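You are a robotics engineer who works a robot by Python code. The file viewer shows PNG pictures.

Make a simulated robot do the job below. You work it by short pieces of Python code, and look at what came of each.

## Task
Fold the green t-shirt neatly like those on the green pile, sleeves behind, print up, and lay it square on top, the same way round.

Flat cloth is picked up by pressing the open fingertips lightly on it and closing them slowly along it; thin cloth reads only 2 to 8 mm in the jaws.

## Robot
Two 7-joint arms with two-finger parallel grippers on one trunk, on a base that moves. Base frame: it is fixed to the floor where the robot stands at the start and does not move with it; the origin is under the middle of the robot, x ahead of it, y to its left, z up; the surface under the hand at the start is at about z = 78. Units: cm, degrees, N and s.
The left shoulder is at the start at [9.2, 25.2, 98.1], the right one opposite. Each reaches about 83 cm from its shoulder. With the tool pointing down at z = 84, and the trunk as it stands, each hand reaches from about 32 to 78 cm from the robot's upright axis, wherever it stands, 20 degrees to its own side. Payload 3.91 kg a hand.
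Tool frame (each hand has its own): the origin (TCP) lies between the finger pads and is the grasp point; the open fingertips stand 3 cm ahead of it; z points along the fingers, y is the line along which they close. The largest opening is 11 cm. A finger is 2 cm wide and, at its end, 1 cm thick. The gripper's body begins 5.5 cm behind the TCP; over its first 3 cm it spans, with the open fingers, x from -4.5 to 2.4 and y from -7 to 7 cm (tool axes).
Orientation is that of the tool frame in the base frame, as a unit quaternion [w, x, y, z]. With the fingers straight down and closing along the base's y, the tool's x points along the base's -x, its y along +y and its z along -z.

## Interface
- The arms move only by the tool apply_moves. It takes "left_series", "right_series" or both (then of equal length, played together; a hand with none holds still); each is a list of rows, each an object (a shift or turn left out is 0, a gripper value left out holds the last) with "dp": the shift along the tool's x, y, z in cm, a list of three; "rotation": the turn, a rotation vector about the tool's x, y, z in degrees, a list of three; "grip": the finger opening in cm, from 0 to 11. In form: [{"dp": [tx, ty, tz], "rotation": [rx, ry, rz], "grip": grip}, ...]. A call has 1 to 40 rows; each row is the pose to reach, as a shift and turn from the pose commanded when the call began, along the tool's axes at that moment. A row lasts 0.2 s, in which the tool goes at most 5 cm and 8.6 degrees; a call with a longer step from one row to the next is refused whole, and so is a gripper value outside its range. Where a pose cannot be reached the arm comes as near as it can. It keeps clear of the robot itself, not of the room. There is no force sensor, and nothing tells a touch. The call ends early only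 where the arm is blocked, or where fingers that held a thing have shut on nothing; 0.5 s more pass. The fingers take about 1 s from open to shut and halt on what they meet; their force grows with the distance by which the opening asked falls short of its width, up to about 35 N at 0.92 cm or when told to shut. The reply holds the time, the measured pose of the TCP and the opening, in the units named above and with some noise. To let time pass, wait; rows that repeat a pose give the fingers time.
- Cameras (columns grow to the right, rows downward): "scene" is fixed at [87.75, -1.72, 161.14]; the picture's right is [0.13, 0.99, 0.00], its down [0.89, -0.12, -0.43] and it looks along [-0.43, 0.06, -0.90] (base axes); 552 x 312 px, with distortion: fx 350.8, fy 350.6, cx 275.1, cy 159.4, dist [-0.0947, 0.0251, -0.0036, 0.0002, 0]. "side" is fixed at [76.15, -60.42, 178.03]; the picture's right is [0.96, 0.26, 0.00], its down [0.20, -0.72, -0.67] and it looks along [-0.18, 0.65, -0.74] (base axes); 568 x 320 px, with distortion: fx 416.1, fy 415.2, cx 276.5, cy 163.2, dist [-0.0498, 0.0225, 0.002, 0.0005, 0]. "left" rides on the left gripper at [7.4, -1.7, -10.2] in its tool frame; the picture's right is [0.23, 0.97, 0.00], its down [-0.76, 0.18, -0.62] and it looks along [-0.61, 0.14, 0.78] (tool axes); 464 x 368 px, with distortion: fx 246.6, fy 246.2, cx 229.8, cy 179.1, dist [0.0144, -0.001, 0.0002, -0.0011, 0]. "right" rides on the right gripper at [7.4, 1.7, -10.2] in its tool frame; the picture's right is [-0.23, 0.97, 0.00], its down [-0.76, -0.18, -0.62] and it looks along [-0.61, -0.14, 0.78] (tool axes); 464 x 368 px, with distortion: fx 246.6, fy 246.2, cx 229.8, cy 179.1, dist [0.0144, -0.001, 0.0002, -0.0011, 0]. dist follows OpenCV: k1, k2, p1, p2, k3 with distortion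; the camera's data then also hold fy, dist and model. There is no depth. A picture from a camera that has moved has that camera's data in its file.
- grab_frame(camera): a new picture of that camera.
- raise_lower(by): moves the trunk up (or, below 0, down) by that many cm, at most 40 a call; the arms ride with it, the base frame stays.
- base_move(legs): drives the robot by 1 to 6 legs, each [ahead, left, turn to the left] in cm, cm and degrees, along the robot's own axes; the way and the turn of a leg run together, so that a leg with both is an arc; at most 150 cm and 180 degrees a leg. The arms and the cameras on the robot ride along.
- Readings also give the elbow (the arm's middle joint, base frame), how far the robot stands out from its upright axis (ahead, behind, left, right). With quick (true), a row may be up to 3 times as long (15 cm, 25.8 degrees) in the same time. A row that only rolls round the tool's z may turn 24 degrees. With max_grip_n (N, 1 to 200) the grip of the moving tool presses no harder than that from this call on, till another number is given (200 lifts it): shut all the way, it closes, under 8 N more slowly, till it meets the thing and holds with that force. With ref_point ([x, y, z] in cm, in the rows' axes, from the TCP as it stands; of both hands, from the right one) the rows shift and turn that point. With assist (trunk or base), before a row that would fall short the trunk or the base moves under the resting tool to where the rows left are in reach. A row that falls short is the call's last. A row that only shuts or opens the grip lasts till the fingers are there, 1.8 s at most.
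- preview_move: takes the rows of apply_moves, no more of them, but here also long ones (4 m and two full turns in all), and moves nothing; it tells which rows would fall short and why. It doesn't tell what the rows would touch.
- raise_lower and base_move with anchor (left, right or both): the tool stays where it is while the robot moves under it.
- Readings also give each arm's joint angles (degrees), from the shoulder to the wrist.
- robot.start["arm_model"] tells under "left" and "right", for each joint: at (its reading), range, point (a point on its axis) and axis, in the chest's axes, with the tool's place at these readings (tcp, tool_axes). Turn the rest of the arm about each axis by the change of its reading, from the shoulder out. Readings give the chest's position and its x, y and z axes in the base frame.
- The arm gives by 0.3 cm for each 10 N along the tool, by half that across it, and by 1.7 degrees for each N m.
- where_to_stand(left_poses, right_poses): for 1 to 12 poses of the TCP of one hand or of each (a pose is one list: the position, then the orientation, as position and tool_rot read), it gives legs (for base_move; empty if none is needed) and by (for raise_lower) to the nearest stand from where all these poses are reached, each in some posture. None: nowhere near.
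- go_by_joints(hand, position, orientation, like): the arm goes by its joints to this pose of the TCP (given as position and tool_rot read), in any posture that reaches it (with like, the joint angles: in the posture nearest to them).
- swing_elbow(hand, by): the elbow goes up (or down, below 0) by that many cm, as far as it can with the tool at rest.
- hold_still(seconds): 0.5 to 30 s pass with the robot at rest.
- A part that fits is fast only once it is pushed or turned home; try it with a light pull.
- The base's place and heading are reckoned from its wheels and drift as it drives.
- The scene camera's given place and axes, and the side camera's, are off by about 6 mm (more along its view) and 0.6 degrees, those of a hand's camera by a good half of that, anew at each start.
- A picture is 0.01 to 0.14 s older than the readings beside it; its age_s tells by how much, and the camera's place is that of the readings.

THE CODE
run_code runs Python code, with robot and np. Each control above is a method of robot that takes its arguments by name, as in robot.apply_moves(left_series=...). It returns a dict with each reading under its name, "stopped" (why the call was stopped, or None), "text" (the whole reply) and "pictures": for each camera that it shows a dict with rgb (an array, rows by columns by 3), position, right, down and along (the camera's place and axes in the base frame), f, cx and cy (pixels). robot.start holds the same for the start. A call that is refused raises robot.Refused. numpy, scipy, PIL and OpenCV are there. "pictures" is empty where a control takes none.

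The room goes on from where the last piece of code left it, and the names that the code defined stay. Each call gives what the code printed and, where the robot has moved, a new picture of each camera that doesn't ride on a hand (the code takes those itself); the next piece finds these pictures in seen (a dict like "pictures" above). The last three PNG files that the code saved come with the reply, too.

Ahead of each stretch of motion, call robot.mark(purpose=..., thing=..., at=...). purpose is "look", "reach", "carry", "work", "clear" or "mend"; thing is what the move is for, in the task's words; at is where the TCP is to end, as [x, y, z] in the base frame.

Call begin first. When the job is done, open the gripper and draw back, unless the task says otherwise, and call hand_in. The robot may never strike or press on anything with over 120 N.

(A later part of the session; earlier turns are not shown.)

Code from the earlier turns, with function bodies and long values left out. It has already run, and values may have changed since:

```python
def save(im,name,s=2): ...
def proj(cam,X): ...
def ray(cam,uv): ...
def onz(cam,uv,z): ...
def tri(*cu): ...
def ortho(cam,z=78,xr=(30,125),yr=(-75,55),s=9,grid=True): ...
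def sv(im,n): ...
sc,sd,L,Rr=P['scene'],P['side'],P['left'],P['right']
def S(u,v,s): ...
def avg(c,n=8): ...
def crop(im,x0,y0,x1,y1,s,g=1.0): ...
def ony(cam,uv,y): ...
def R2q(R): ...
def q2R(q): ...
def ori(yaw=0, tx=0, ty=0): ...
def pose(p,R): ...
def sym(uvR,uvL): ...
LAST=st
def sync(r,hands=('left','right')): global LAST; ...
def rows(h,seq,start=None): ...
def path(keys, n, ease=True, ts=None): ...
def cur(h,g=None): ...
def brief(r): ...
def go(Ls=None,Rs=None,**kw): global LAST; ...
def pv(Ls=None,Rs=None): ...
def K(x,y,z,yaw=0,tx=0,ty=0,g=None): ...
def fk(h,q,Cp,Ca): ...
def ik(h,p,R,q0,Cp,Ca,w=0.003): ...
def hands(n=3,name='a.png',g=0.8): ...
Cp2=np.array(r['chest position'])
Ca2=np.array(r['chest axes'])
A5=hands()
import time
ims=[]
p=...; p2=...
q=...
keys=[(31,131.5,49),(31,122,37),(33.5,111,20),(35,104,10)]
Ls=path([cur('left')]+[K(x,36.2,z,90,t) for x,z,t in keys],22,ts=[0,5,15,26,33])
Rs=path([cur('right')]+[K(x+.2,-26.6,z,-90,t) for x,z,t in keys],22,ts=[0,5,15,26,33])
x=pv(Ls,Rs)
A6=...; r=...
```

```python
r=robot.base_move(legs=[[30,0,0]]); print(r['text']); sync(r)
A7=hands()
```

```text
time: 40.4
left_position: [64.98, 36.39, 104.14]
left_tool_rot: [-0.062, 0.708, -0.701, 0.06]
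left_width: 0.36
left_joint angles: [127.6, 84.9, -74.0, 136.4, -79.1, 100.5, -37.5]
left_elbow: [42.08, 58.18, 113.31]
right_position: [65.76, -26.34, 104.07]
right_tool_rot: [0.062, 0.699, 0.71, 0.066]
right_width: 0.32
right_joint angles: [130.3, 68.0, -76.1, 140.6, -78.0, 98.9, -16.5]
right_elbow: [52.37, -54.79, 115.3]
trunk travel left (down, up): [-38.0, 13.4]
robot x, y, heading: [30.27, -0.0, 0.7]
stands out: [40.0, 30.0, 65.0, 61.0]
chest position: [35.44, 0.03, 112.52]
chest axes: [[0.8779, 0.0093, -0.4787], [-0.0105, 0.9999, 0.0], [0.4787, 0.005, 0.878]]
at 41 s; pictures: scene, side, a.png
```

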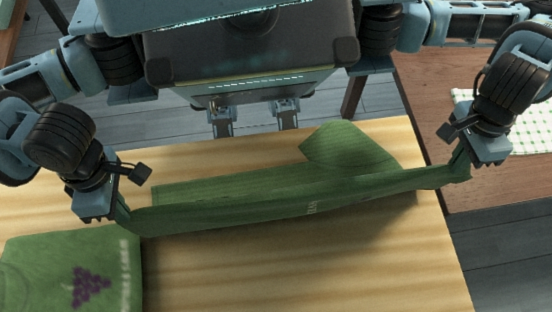

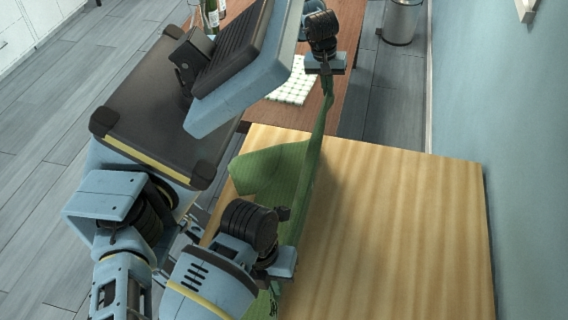

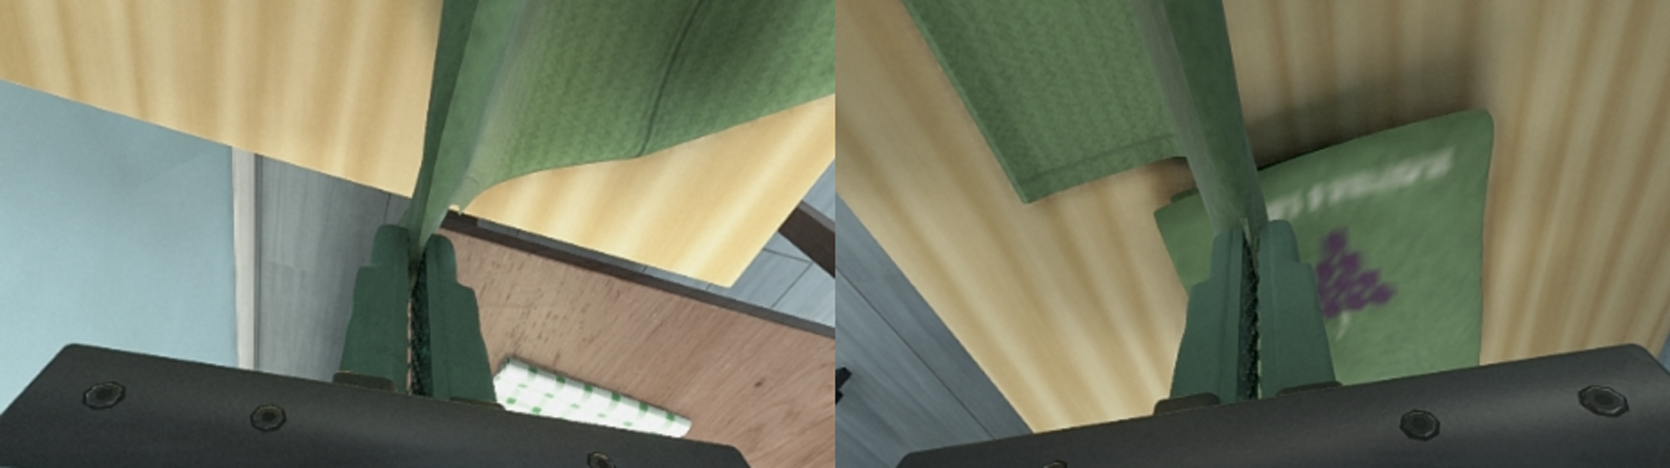

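```python
sv(ortho(avg('scene',4),78.2,(30,95),(-70,50),10),'a.png')
sv(np.hstack([ortho(A7['left'],78.2,(35,95),(15,50),14),ortho(A7['right'],78.2,(35,95),(-45,-15),14),ortho(A7['right'],81,(35,95),(-60,-20),14)]),'b.png')
```

```text
at 42 s; pictures: a.png, b.png
```

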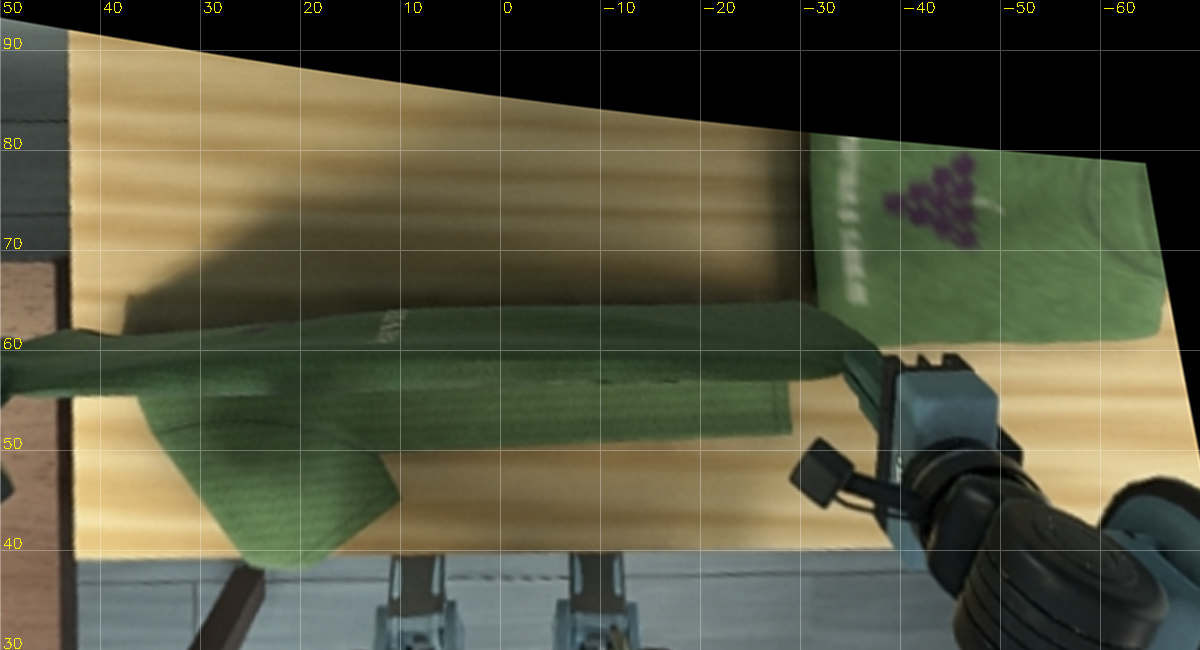

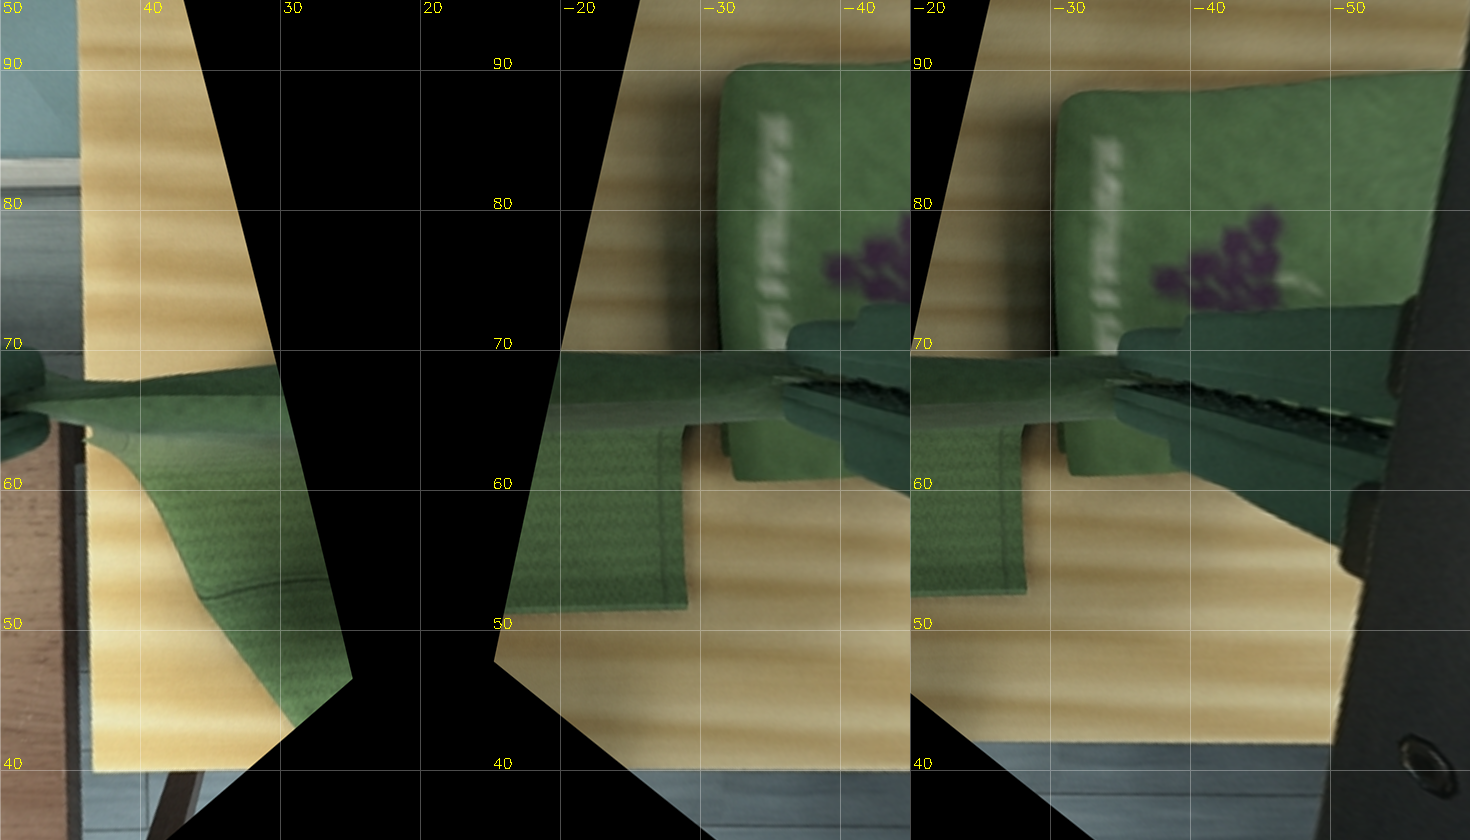

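```python
def T(x,y,z,yaw=0,tx=0,ty=0,g=None):
    R=ori(yaw,tx,ty); return (np.array([x,y,z],float)-3*R[:,2],R,g)
for tl in (-25,-18,-10):
    keys=[(75,93,0),(81.8,86,tl*.5),(86,81.2,tl*.9),(87.9,79.2,tl)]
    Ls=path([cur('left')]+[T(x,36.6,z,90,t) for x,z,t in keys],20); Rs=path([cur('right')]+[T(x,-26.2,z,-90,t) for x,z,t in keys],20)
    x=pv(Ls+[T(89.5,36.6,82,90,tl*.8)],Rs+[T(89.5,-26.2,82,-90,tl*.8)])
    if 'every row' in x['text']: break
print(tl)
r=go(Ls,Rs); A8=hands()
```

```text
every row is in reach
-25
left [89.15, 36.61, 81.93] err [-0.02  0.01  0.01] w 0.36 q [107.3, 27.6, -90.8, 37.0, -87.3, 103.2, -80.9] elb [66.99, 38.31, 105.39]
right [89.22, -26.26, 81.97] err [ 0.05 -0.06  0.05] w 0.32 q [107.4, 24.3, -91.3, 47.2, -83.3, 101.6, -65.8] elb [68.5, -35.8, 105.28]
t 46.8 stopped None base [30.3, -0.0, 0.7] chest [35.43, 0.02, 112.47] trunk [-38.0, 13.4]
at 47 s; pictures: scene, side, a.png
```

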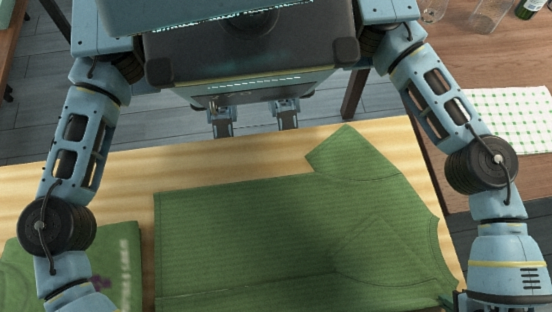

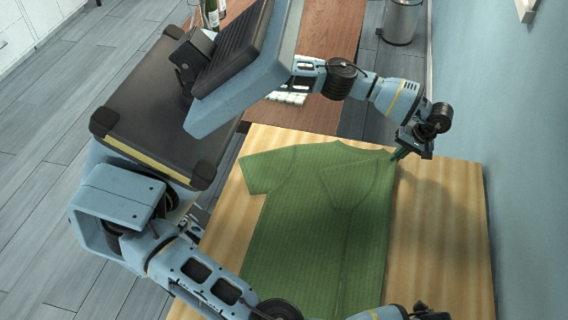

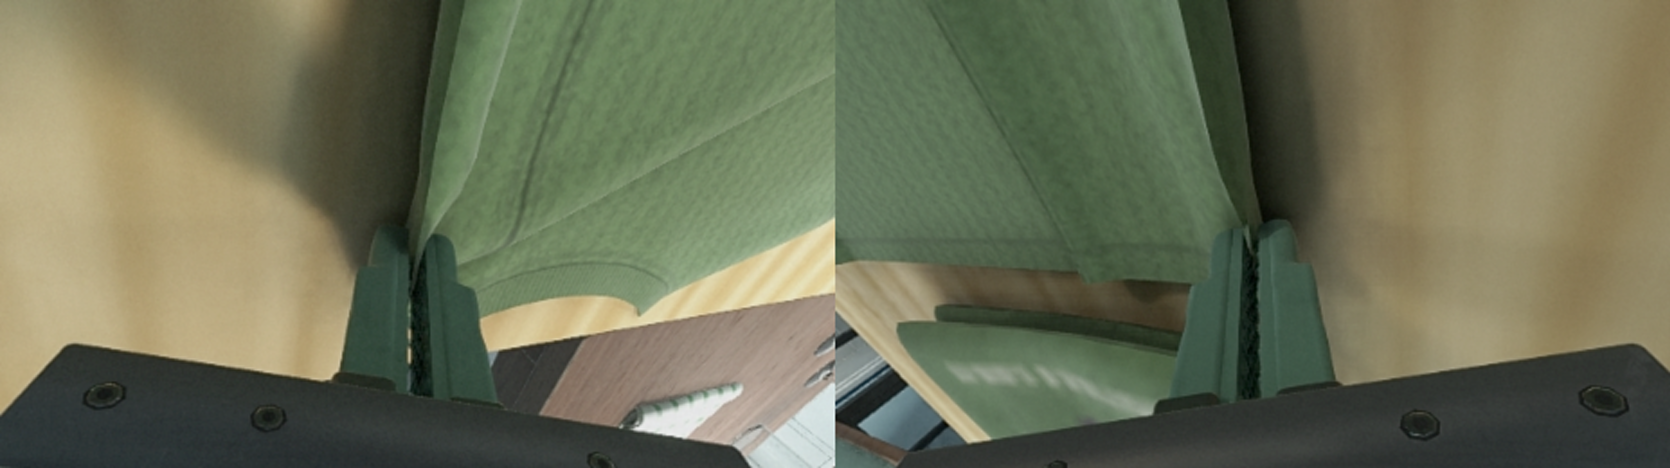

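```python
robot.mark(purpose='clear',thing='first fold of the green t-shirt',at=[86,36.6,93])
keys=[(87.95,79.3,-25,1.5),(88.0,79.5,-25,3.0),(88.1,79.7,-25,3.5),(88.3,79.9,-25,3.5),(89.0,80.8,-24,3.5),(89.3,82.5,-21,3.5),(88.8,85,-16,3.5),(87.5,87.5,-10,3.5),(86,89,-6,3.5)]
Ls=[T(x,36.6,z,90,t,g=g) for x,z,t,g in keys]; Rs=[T(x,-26.2,z,-90,t,g=g) for x,z,t,g in keys]
r=go(Ls,Rs); A9=hands()
sv(ortho(avg('side',4),78.4,(30,100),(-40,50),13),'b.png')
sv(np.hstack([ortho(A9['left'],78.4,(55,100),(15,50),16),ortho(A9['right'],78.4,(55,100),(-45,-15),16)]),'c.png')
```

```text
left [86.31, 36.64, 92.02] err [-0.    0.04  0.04] w 3.46 q [115.0, 50.3, -85.9, 80.8, -89.6, 96.4, -60.0] elb [60.12, 49.2, 110.5]
right [86.3, -26.26, 92.07] err [-0.01 -0.06  0.09] w 3.51 q [116.7, 43.0, -88.6, 86.3, -87.3, 94.3, -45.9] elb [64.0, -45.41, 111.0]
t 49.1 stopped None base [30.3, -0.0, 0.7] chest [35.4, 0.02, 112.64] trunk [-38.0, 13.4]
at 49 s; pictures: scene, side, a.png, b.png, c.png
```

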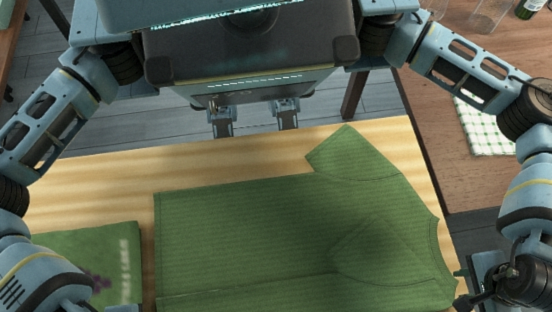

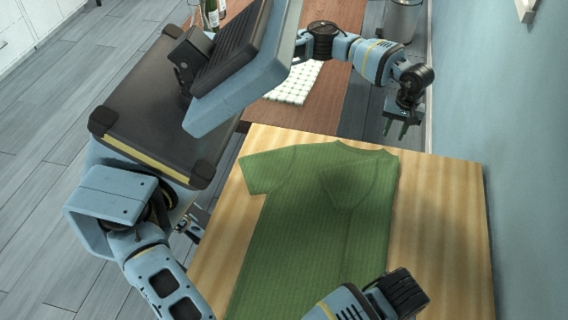

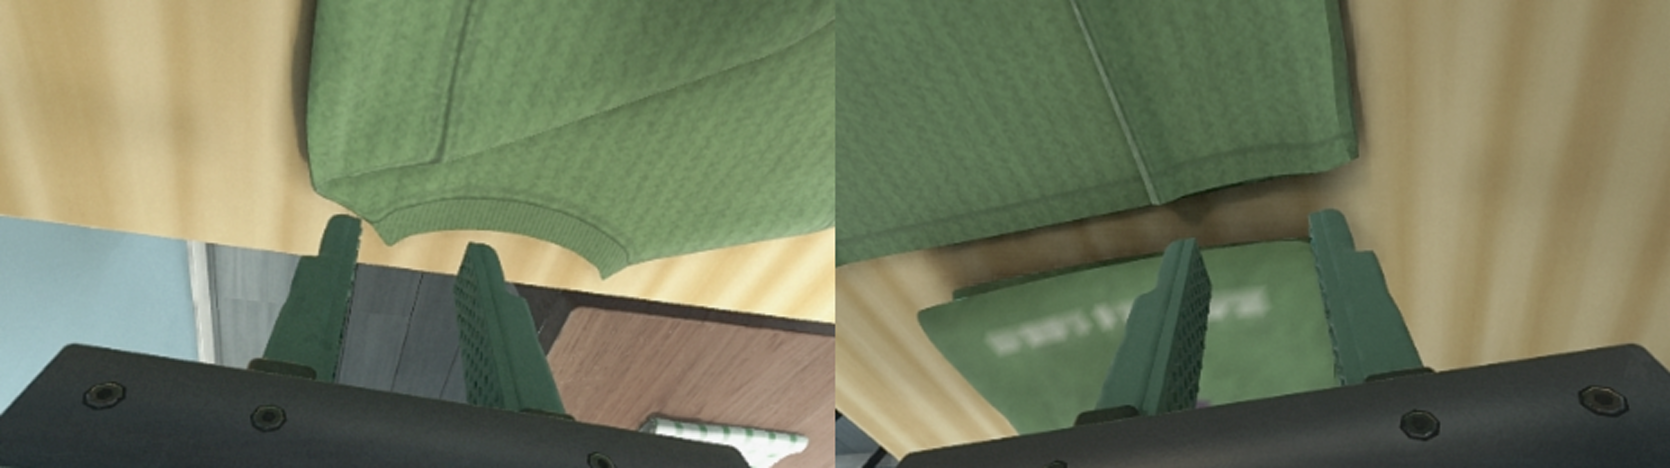

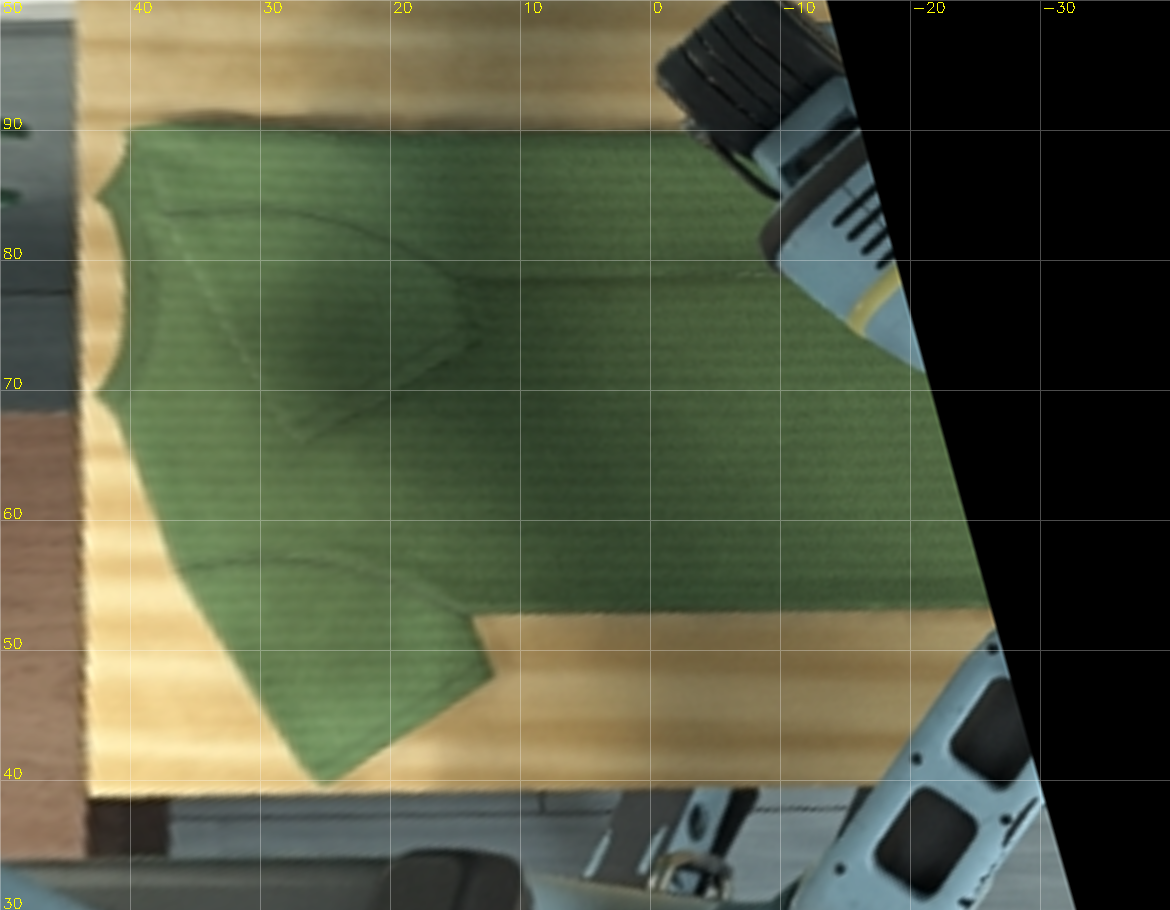

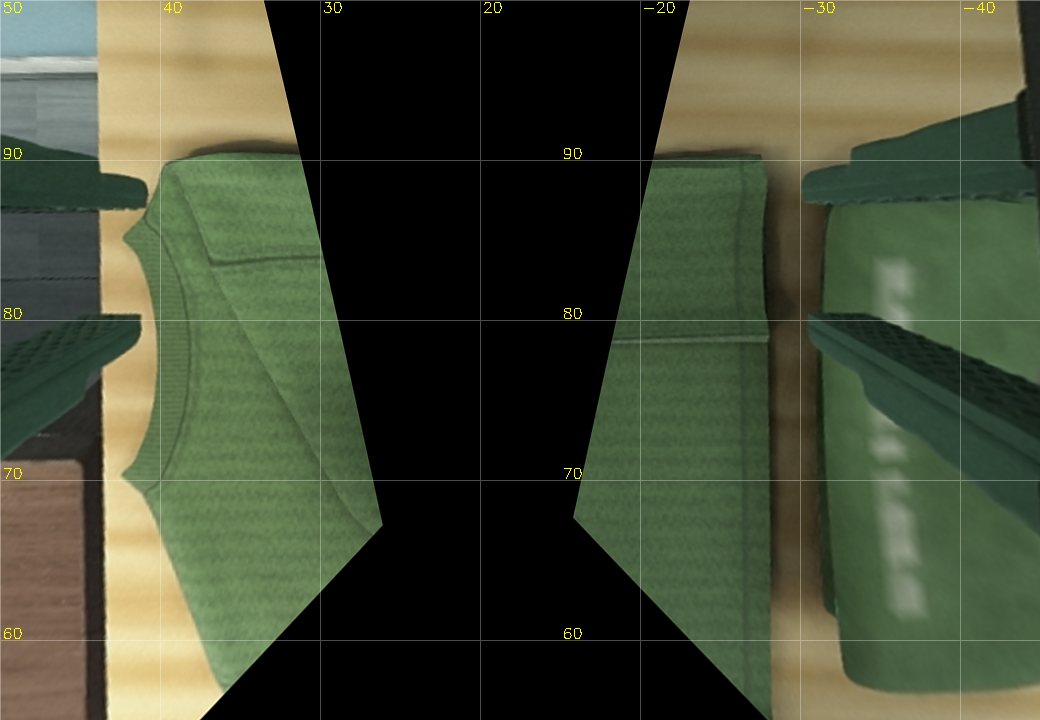

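```python
sv(ortho(avg('scene',4),78.3,(30,95),(-70,50),10),'a.png')
print('right table leg feet',onz(Rr,S(352,205,4),0).round(1),onz(Rr,S(282,203,4),0).round(1),onz(A6['right'],S(953-835.2,343,1.8),0).round(1),onz(A5['right'],S(992-835.2,287,1.8),0).round(1),onz(A5['right'],S(1001-835.2,306,1.8),0).round(1))
print('table right corner',onz(A5['right'],S(1126-835.2,418,1.8),77.9).round(1))
print('left leg',onz(L,S(497,33,1.8),0).round(1))
for B in [(22,-20),(20,-18),(24,-24)]:
    Cf=Cp2+[B[0],B[1],0]; print(B)
    for h,ks in (('left',[K(60,20,92,90),K(43,25,86,90),K(43,25,81,90),T(62,25,97,90,0),T(81,25,79.5,90,-15)]),('right',[K(56,-26.5,81,-90),T(62,-26.5,84,-90),T(68,-26.5,79.3,-90,-25)])):
        q=np.array(LAST[h+'_joint angles'])
        for k in ks:
            q,e,pts=ik(h,k[0],k[1],q,Cf,Ca2); print(' ',h,k[0].round(1),q.round(0),round(e,2),'elbow',pts[3].round(1))
```

```text
right table leg feet [ 43.  -72.5   0. ] [ 41.2 -79.5   0. ] [-48.  -82.6   0. ] [ 43.4 -74.1   0. ] [ 42.4 -80.5   0. ]
table right corner [ 40.5 -77.3  77.9]
left leg [42.5 39.3  0. ]
(22, -20)
  left [60. 20. 92.] [114.  85. -86. 126. -91.  89. -49.] 0.0 elbow [ 35.   38.  111.4]
  left [43. 25. 86.] [ 107.  119.  -99.  144. -102.   74.  -64.] 0.29 elbow [ 15.6  35.8 113.9]
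  left [43. 25. 81.] [ 105.  114. -109.  141. -112.   66.  -59.] 0.0 elbow [ 17.8  36.7 113.4]
  left [ 62.  25. 100.] [129.  85. -88. 115. -84. 101. -59.] 0.0 elbow [ 34.7  38.1 112.9]
  left [81.8 25.  82.4] [109.  38. -94.  41. -87.  93. -88.] 0.01 elbow [ 56.5  23.3 106.9]
  right [ 56.  -26.5  81. ] [  99.   26.  -93.  125. -112.   90.    9.] 0.0 elbow [ 58.1 -57.3 100.9]
  right [ 62.  -26.5  87. ] [ 105.   26.  -86.  117. -102.   93.    0.] 0.0 elbow [ 59.2 -57.2 104.8]
  right [ 69.3 -26.5  82. ] [ 99.  17. -83.  78. -86. 100. -28.] 0.0 elbow [ 59.9 -51.9 101.3]
(20, -18)
  left [60. 20. 92.] [114.  79. -86. 124. -91.  90. -46.] 0.0 elbow [ 35.9  39.3 111.1]
  left [43. 25. 86.] [ 106.  112.  -98.  144. -102.   75.  -57.] 0.53 elbow [ 17.1  39.1 113.4]
  left [43. 25. 81.] [ 103.  108. -106.  142. -113.   67.  -53.] 0.0 elbow [ 19.2  39.7 113. ]
  left [ 62.  25. 100.] [127.  80. -87. 114. -84. 100. -56.] 0.0 elbow [ 35.4  39.5 113.2]
  left [81.8 25.  82.4] [109.  31. -93.  30. -88.  94. -91.] 0.01 elbow [ 56.5  21.6 106.5]
  right [ 56.  -26.5  81. ] [ 100.   30.  -93.  124. -110.   89.    4.] 0.0 elbow [ 55.5 -57.3 101.8]
  right [ 62.  -26.5  87. ] [ 106.   29.  -87.  115. -101.   92.   -4.] 0.0 elbow [ 56.7 -56.9 105.5]
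  right [ 69.3 -26.5  82. ] [101.  18. -83.  75. -86. 100. -32.] 0.0 elbow [ 58.  -50.4 102. ]
(24, -24)
  left [60. 20. 92.] [114.  92. -87. 125. -91.  89. -56.] 0.0 elbow [ 32.8  34.5 111.7]
  left [43. 25. 86.] [ 109.  126. -101.  140. -101.   74.  -75.] 0.0 elbow [ 13.9  29.9 114. ]
  left [43. 25. 81.] [ 108.  122. -111.  137. -109.   66.  -72.] 0.0 elbow [ 15.8  31.  113.3]
  left [ 62.  25. 100.] [130.  91. -88. 114. -85. 102. -66.] 0.0 elbow [ 33.4  34.5 112.3]
  left [81.8 25.  82.4] [109.  43. -94.  43. -87.  93. -90.] 0.01 elbow [ 56.6  21.9 107.1]
  right [ 56.  -26.5  81. ] [  98.   19.  -94.  123. -112.   92.   15.] 0.0 elbow [ 61.1 -56.9  99.9]
  right [ 62.  -26.5  87. ] [ 104.   19.  -86.  116. -103.   95.    6.] 0.0 elbow [ 62.3 -57.3 103.9]
  right [ 69.3 -26.5  82. ] [ 98.  12. -82.  79. -88. 100. -22.] 0.0 elbow [ 62.  -53.3 100.4]
at 49 s; pictures: a.png
```

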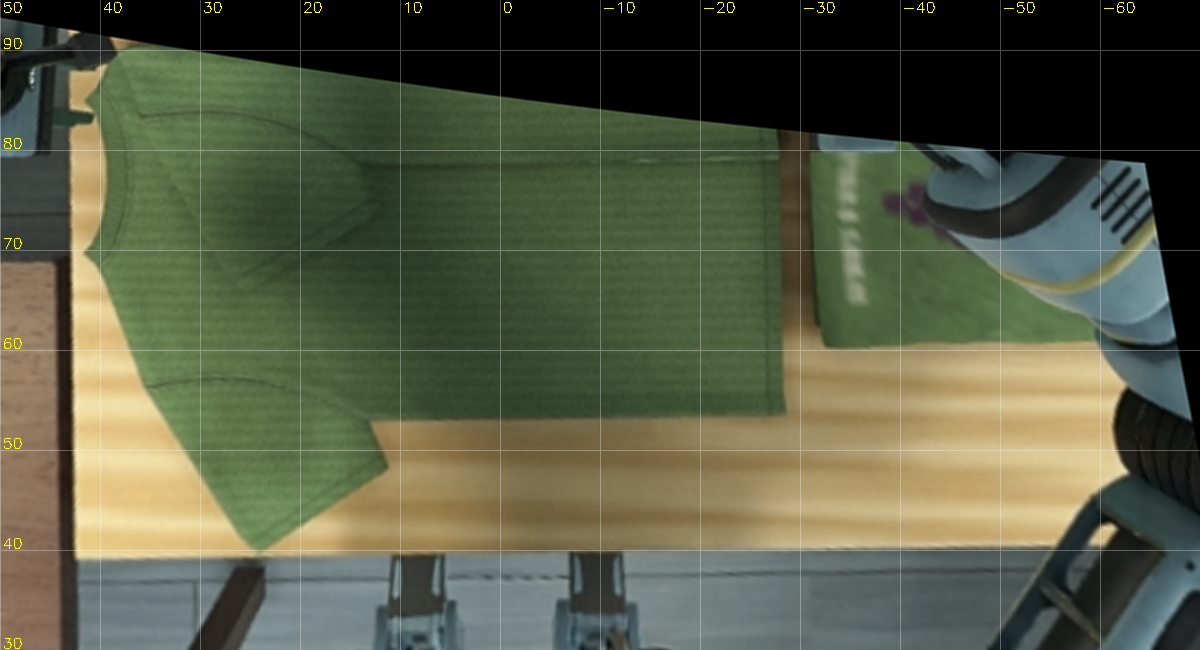

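```python
robot.mark(purpose='reach',thing='near sleeve tip and hem corner of the green t-shirt',at=[43,25,81])
r=robot.base_move(legs=[[-8.5,-22,-0.7]]); sync(r); brief(r)
Ls=path([cur('left',3.5),K(60,22,89,90,g=3.6),K(43.3,25,84,90,g=3.6)],14)
Rs=path([cur('right',3.5),K(66,-36,90,-90,g=3.6),K(56,-26.5,84,-90,g=3.6)],14)
x=pv(Ls,Rs)
if 'every row' in x['text']:
    r=go(Ls,Rs); B1=hands()
    sv(np.hstack([ortho(B1['left'],78.2,(32,62),(10,35),24),ortho(B1['right'],78.2,(42,72),(-40,-15),24)]),'b.png')
```

```text
left [78.42, 13.98, 92.0] err [0. 0. 0.] w 3.46 q [115.0, 50.2, -85.9, 80.5, -89.5, 96.5, -60.2] elb [52.41, 26.82, 110.51]
right [77.87, -48.85, 92.02] err [0. 0. 0.] w 3.51 q [116.7, 42.9, -88.6, 86.2, -87.2, 94.4, -46.0] elb [55.51, -67.81, 110.91]
t 52.0 stopped None base [22.0, -22.04, 0.2] chest [27.19, -22.19, 112.66] trunk [-38.1, 13.3]
every row is in reach
left [43.32, 25.01, 84.02] err [0.02 0.01 0.02] w 3.46 q [100.6, 117.5, -99.2, 139.8, -104.5, 68.0, -65.8] elb [16.5, 33.91, 115.31]
right [55.99, -26.55, 83.98] err [-0.01 -0.05 -0.02] w 3.51 q [106.4, 22.1, -96.0, 124.5, -105.1, 87.7, 13.5] elb [60.2, -57.1, 104.99]
t 55.1 stopped None base [21.99, -22.05, 0.2] chest [27.17, -22.18, 112.81] trunk [-38.1, 13.3]
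at 55 s; pictures: scene, side, a.png, b.png
```

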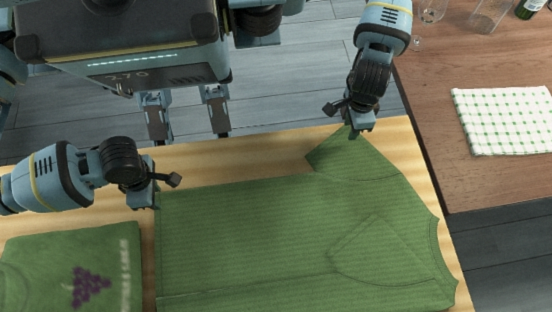

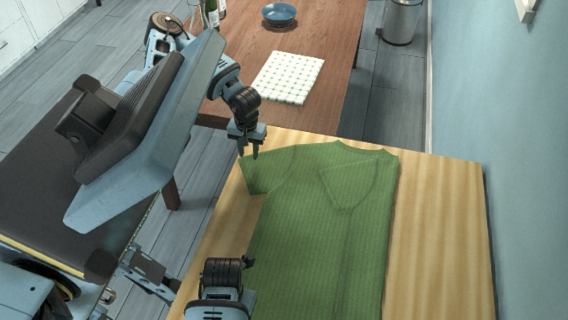

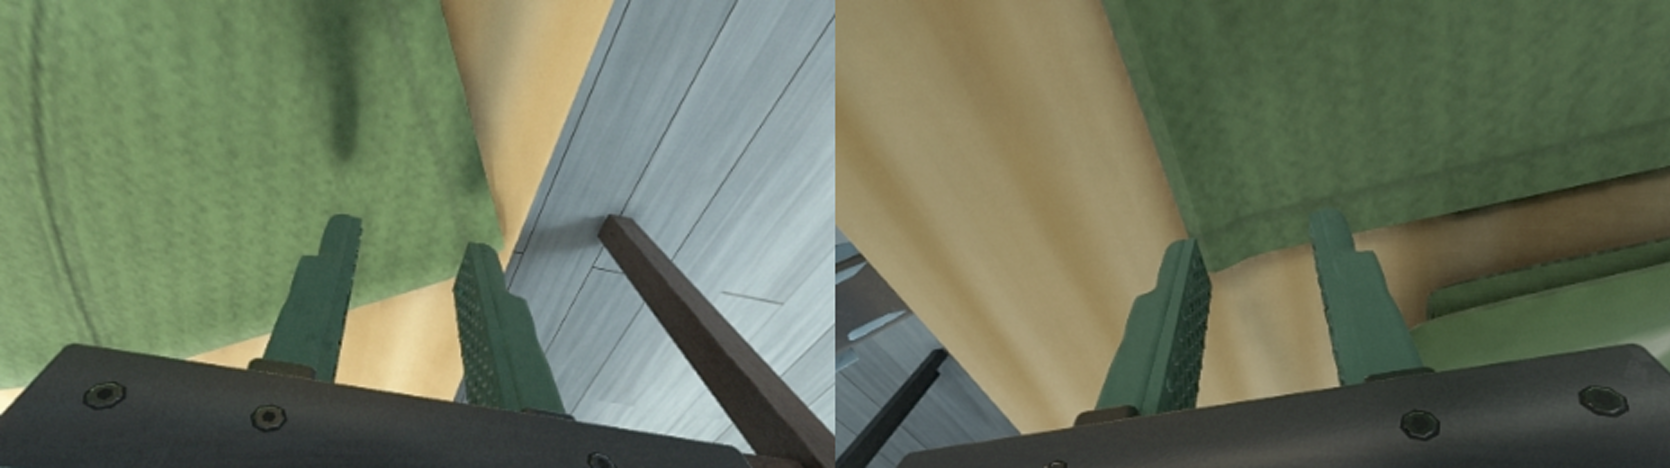

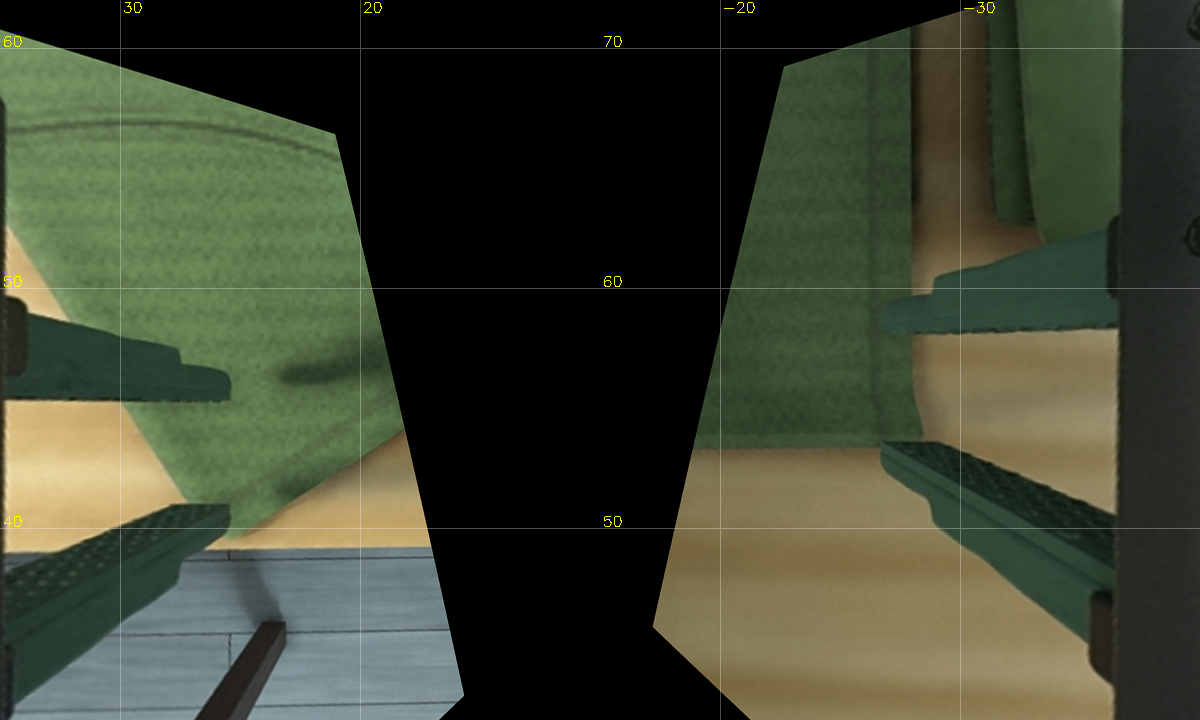

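```python
pl=(43.0,25.2); pr=(56.2,-26.4)
Ls=path([cur('left',3.6),K(*pl,82,90,g=3.6),K(*pl,80.8,90,g=3.6)],5)+[K(*pl,80.75,90,g=3.6)]
Rs=path([cur('right',3.6),K(*pr,82,-90,g=3.6),K(*pr,80.8,-90,g=3.6)],5)+[K(*pr,80.75,-90,g=3.6)]
r=go(Ls,Rs)
eL=r['left_position'][2]-80.75; eR=r['right_position'][2]-80.75
B2=hands()
if min(eL,eR)>0.08:
    robot.mark(purpose='work',thing='pinch sleeve tip and hem corner',at=[43,25.2,80.7])
    gs=[3.1,2.6,2.1,1.6,1.1,0.5,0,0]; zs=np.linspace(80.72,80.65,8)
    r=go([K(*pl,z,90,g=g) for g,z in zip(gs,zs)],[K(*pr,z,-90,g=g) for g,z in zip(gs,zs)])
    B3=hands(name='b.png')
```

```text
left [42.98, 25.18, 81.13] err [-0.02 -0.02  0.38] w 3.46 q [99.7, 115.4, -104.5, 137.8, -109.2, 63.5, -64.4] elb [17.49, 34.31, 114.79]
right [56.18, -26.48, 81.04] err [-0.02 -0.08  0.29] w 3.51 q [103.8, 21.9, -98.4, 122.3, -109.1, 85.7, 12.3] elb [59.92, -56.92, 103.19]
t 56.3 stopped None base [21.99, -22.05, 0.3] chest [27.14, -22.22, 112.71] trunk [-38.1, 13.3]
left [43.03, 25.17, 81.13] err [ 0.03 -0.03  0.48] w 0.21 q [99.6, 115.7, -104.5, 137.8, -109.3, 63.0, -64.1] elb [17.39, 34.2, 114.8]
right [56.23, -26.47, 81.03] err [ 0.03 -0.07  0.38] w 0.23 q [103.8, 21.8, -98.4, 122.3, -109.3, 85.9, 12.5] elb [59.92, -56.92, 103.19]
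t 58.5 stopped None base [22.0, -22.06, 0.2] chest [27.16, -22.24, 112.69] trunk [-38.1, 13.3]
at 59 s; pictures: scene, side, a.png, b.png
```

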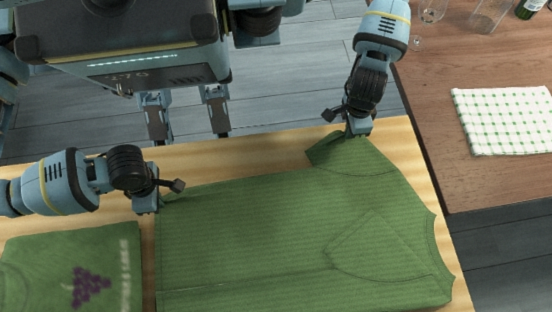

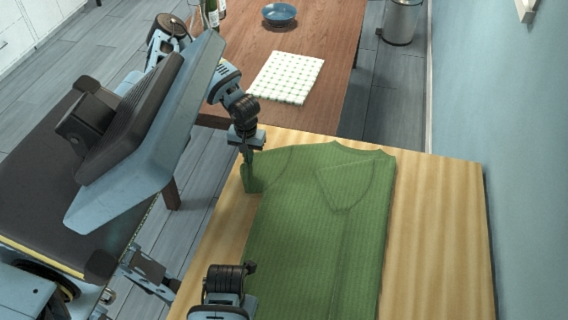

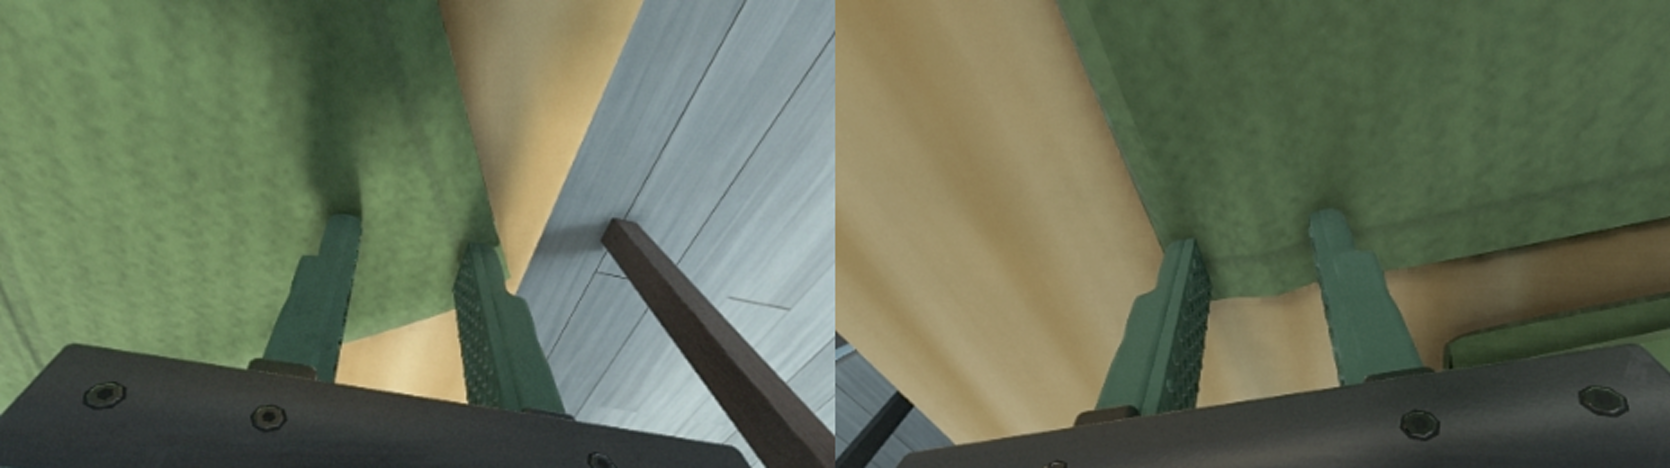

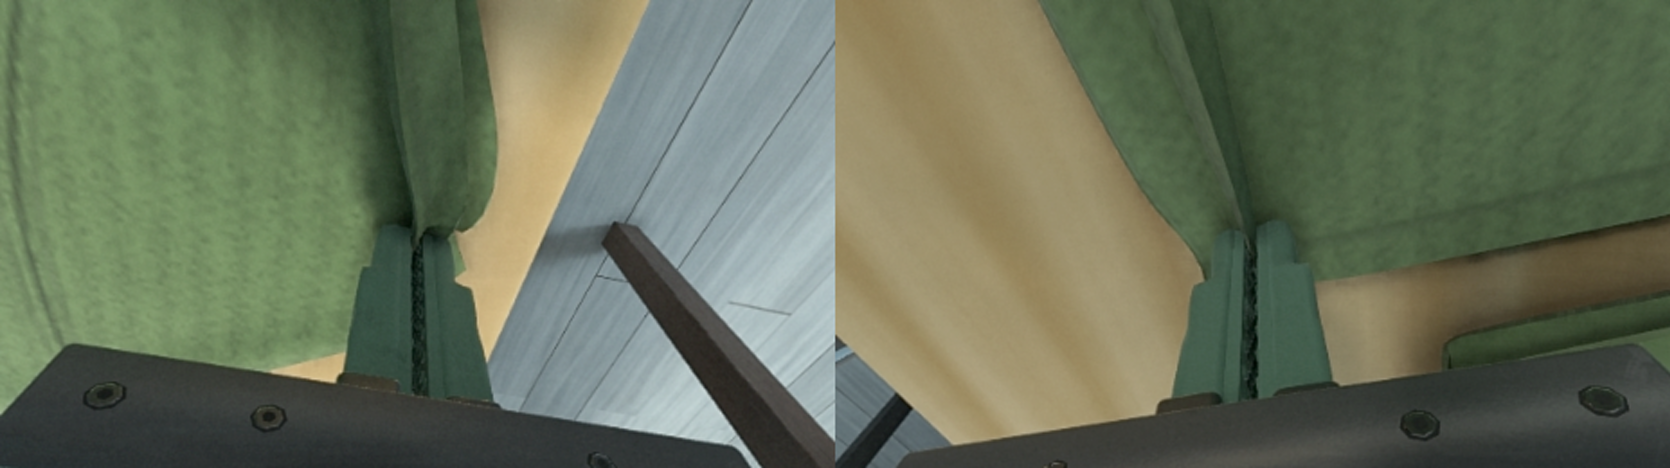

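```python
a=avg('side',4); b=avg('scene',4)
sv(ortho(a,78.4,(35,95),(-35,50),14),'a.png'); sv(ortho(b,78.3,(35,95),(-40,50),14),'b.png')
```

```text
at 59 s; pictures: a.png, b.png
```

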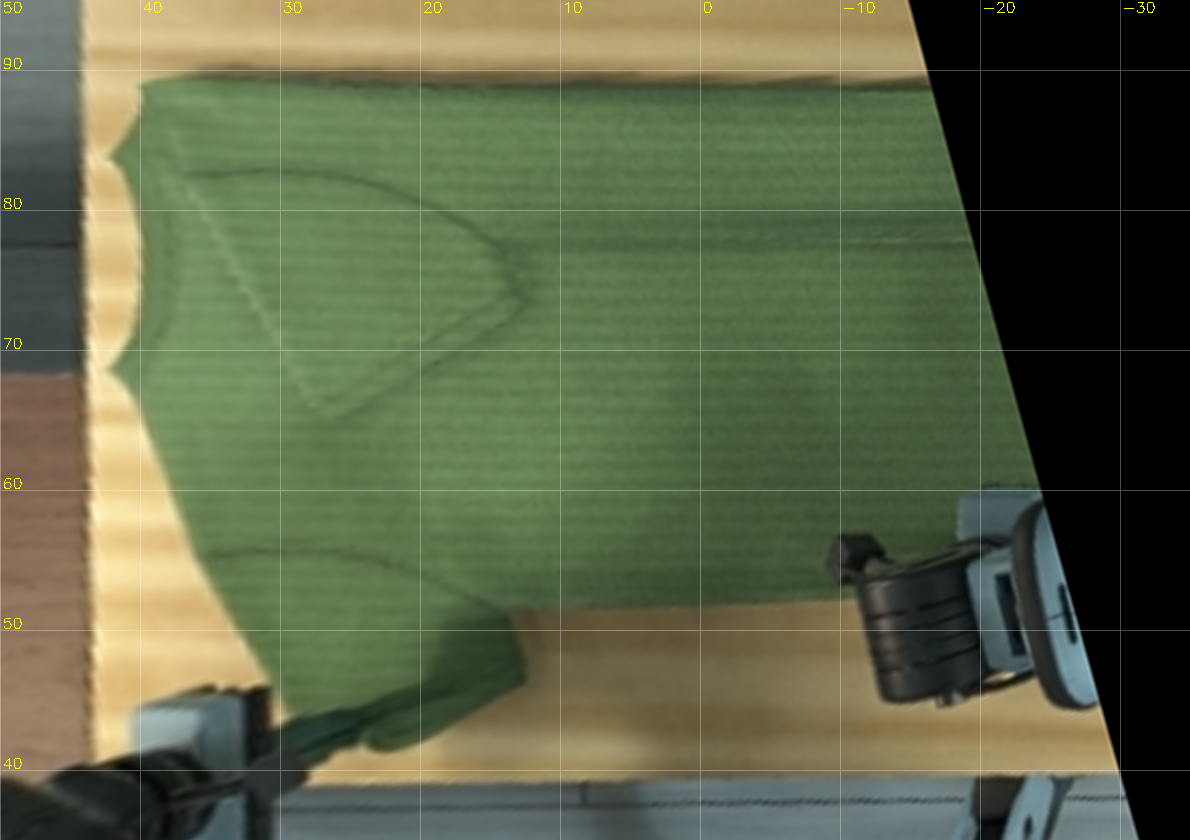

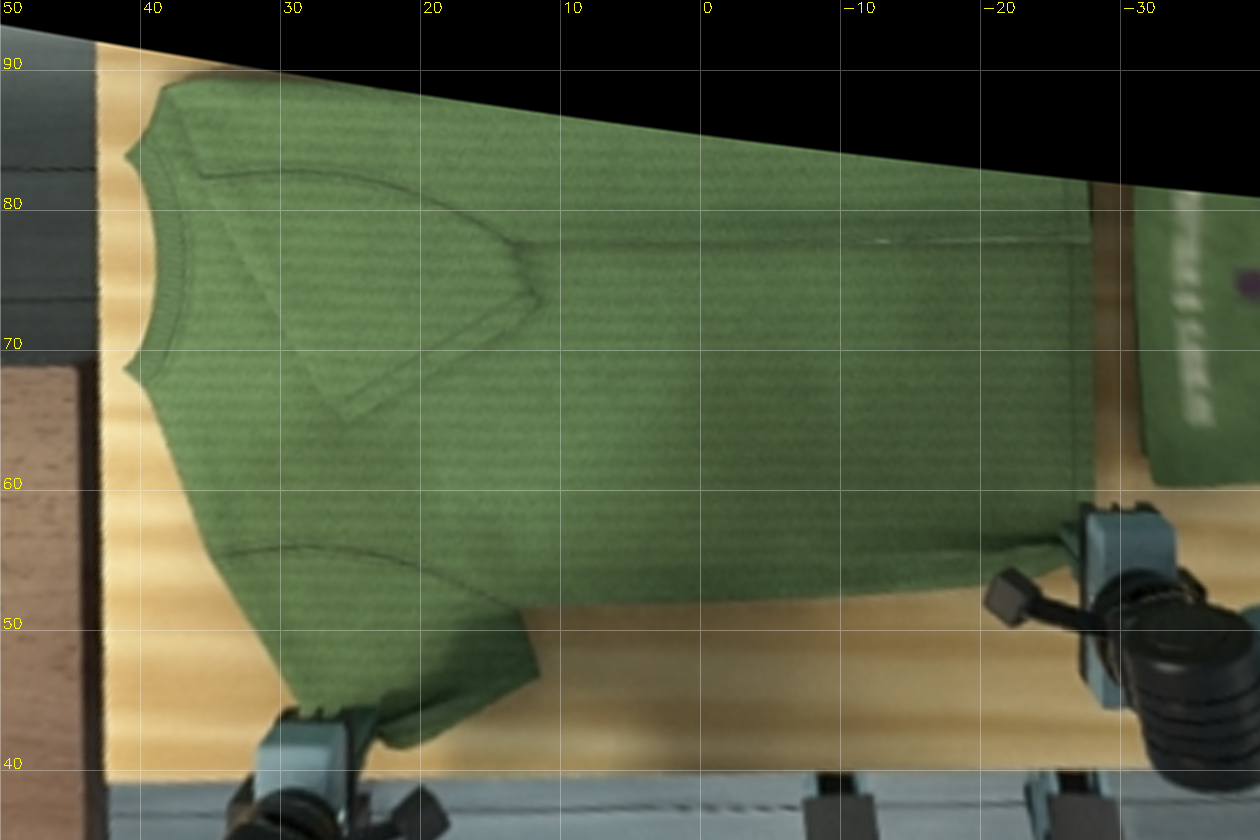

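```python
robot.mark(purpose='work',thing='fold the near side and sleeve of the green t-shirt in',at=[79.8,25.2,82.8])
kl=[(47,83.5,0),(54,91.3,0),(62,95.6,0),(70,91,-5),(76,84,-12),(79,80,-15)]
kr=[(57.2,80.4,0),(59.3,82.6,0),(62,83.8,-5),(64,82.6,-14),(65.3,80.7,-22),(65.9,79.5,-25)]
ts=[0,6.5,17,26,35,44,49]
Ls=path([cur('left')]+[T(x,25.2,z,90,t) for x,z,t in kl],26,ts=ts); Rs=path([cur('right')]+[T(x,-26.4,z,-90,t) for x,z,t in kr],26,ts=ts)
x=pv(Ls,Rs)
if 'every row' in x['text']:
    r=go(Ls,Rs); B4=hands()
    sv(ortho(avg('scene',4),78.5,(45,95),(-40,50),14),'b.png')
    sv(ortho(avg('side',4),78.5,(45,95),(-35,50),14),'c.png')
```

```text
every row is in reach
left [79.76, 25.23, 82.91] err [-0.02  0.03  0.01] w 0.21 q [105.5, 44.3, -83.9, 48.2, -94.1, 96.4, -86.4] elb [54.2, 24.22, 106.02]
right [67.16, -26.42, 82.22] err [-0.01 -0.02  0.  ] w 0.23 q [103.8, 16.0, -89.9, 82.8, -80.8, 93.8, -22.7] elb [60.8, -53.59, 103.2]
t 64.3 stopped None base [22.0, -22.05, 0.2] chest [27.23, -22.2, 112.52] trunk [-38.1, 13.3]
at 64 s; pictures: scene, side, a.png, b.png, c.png
```

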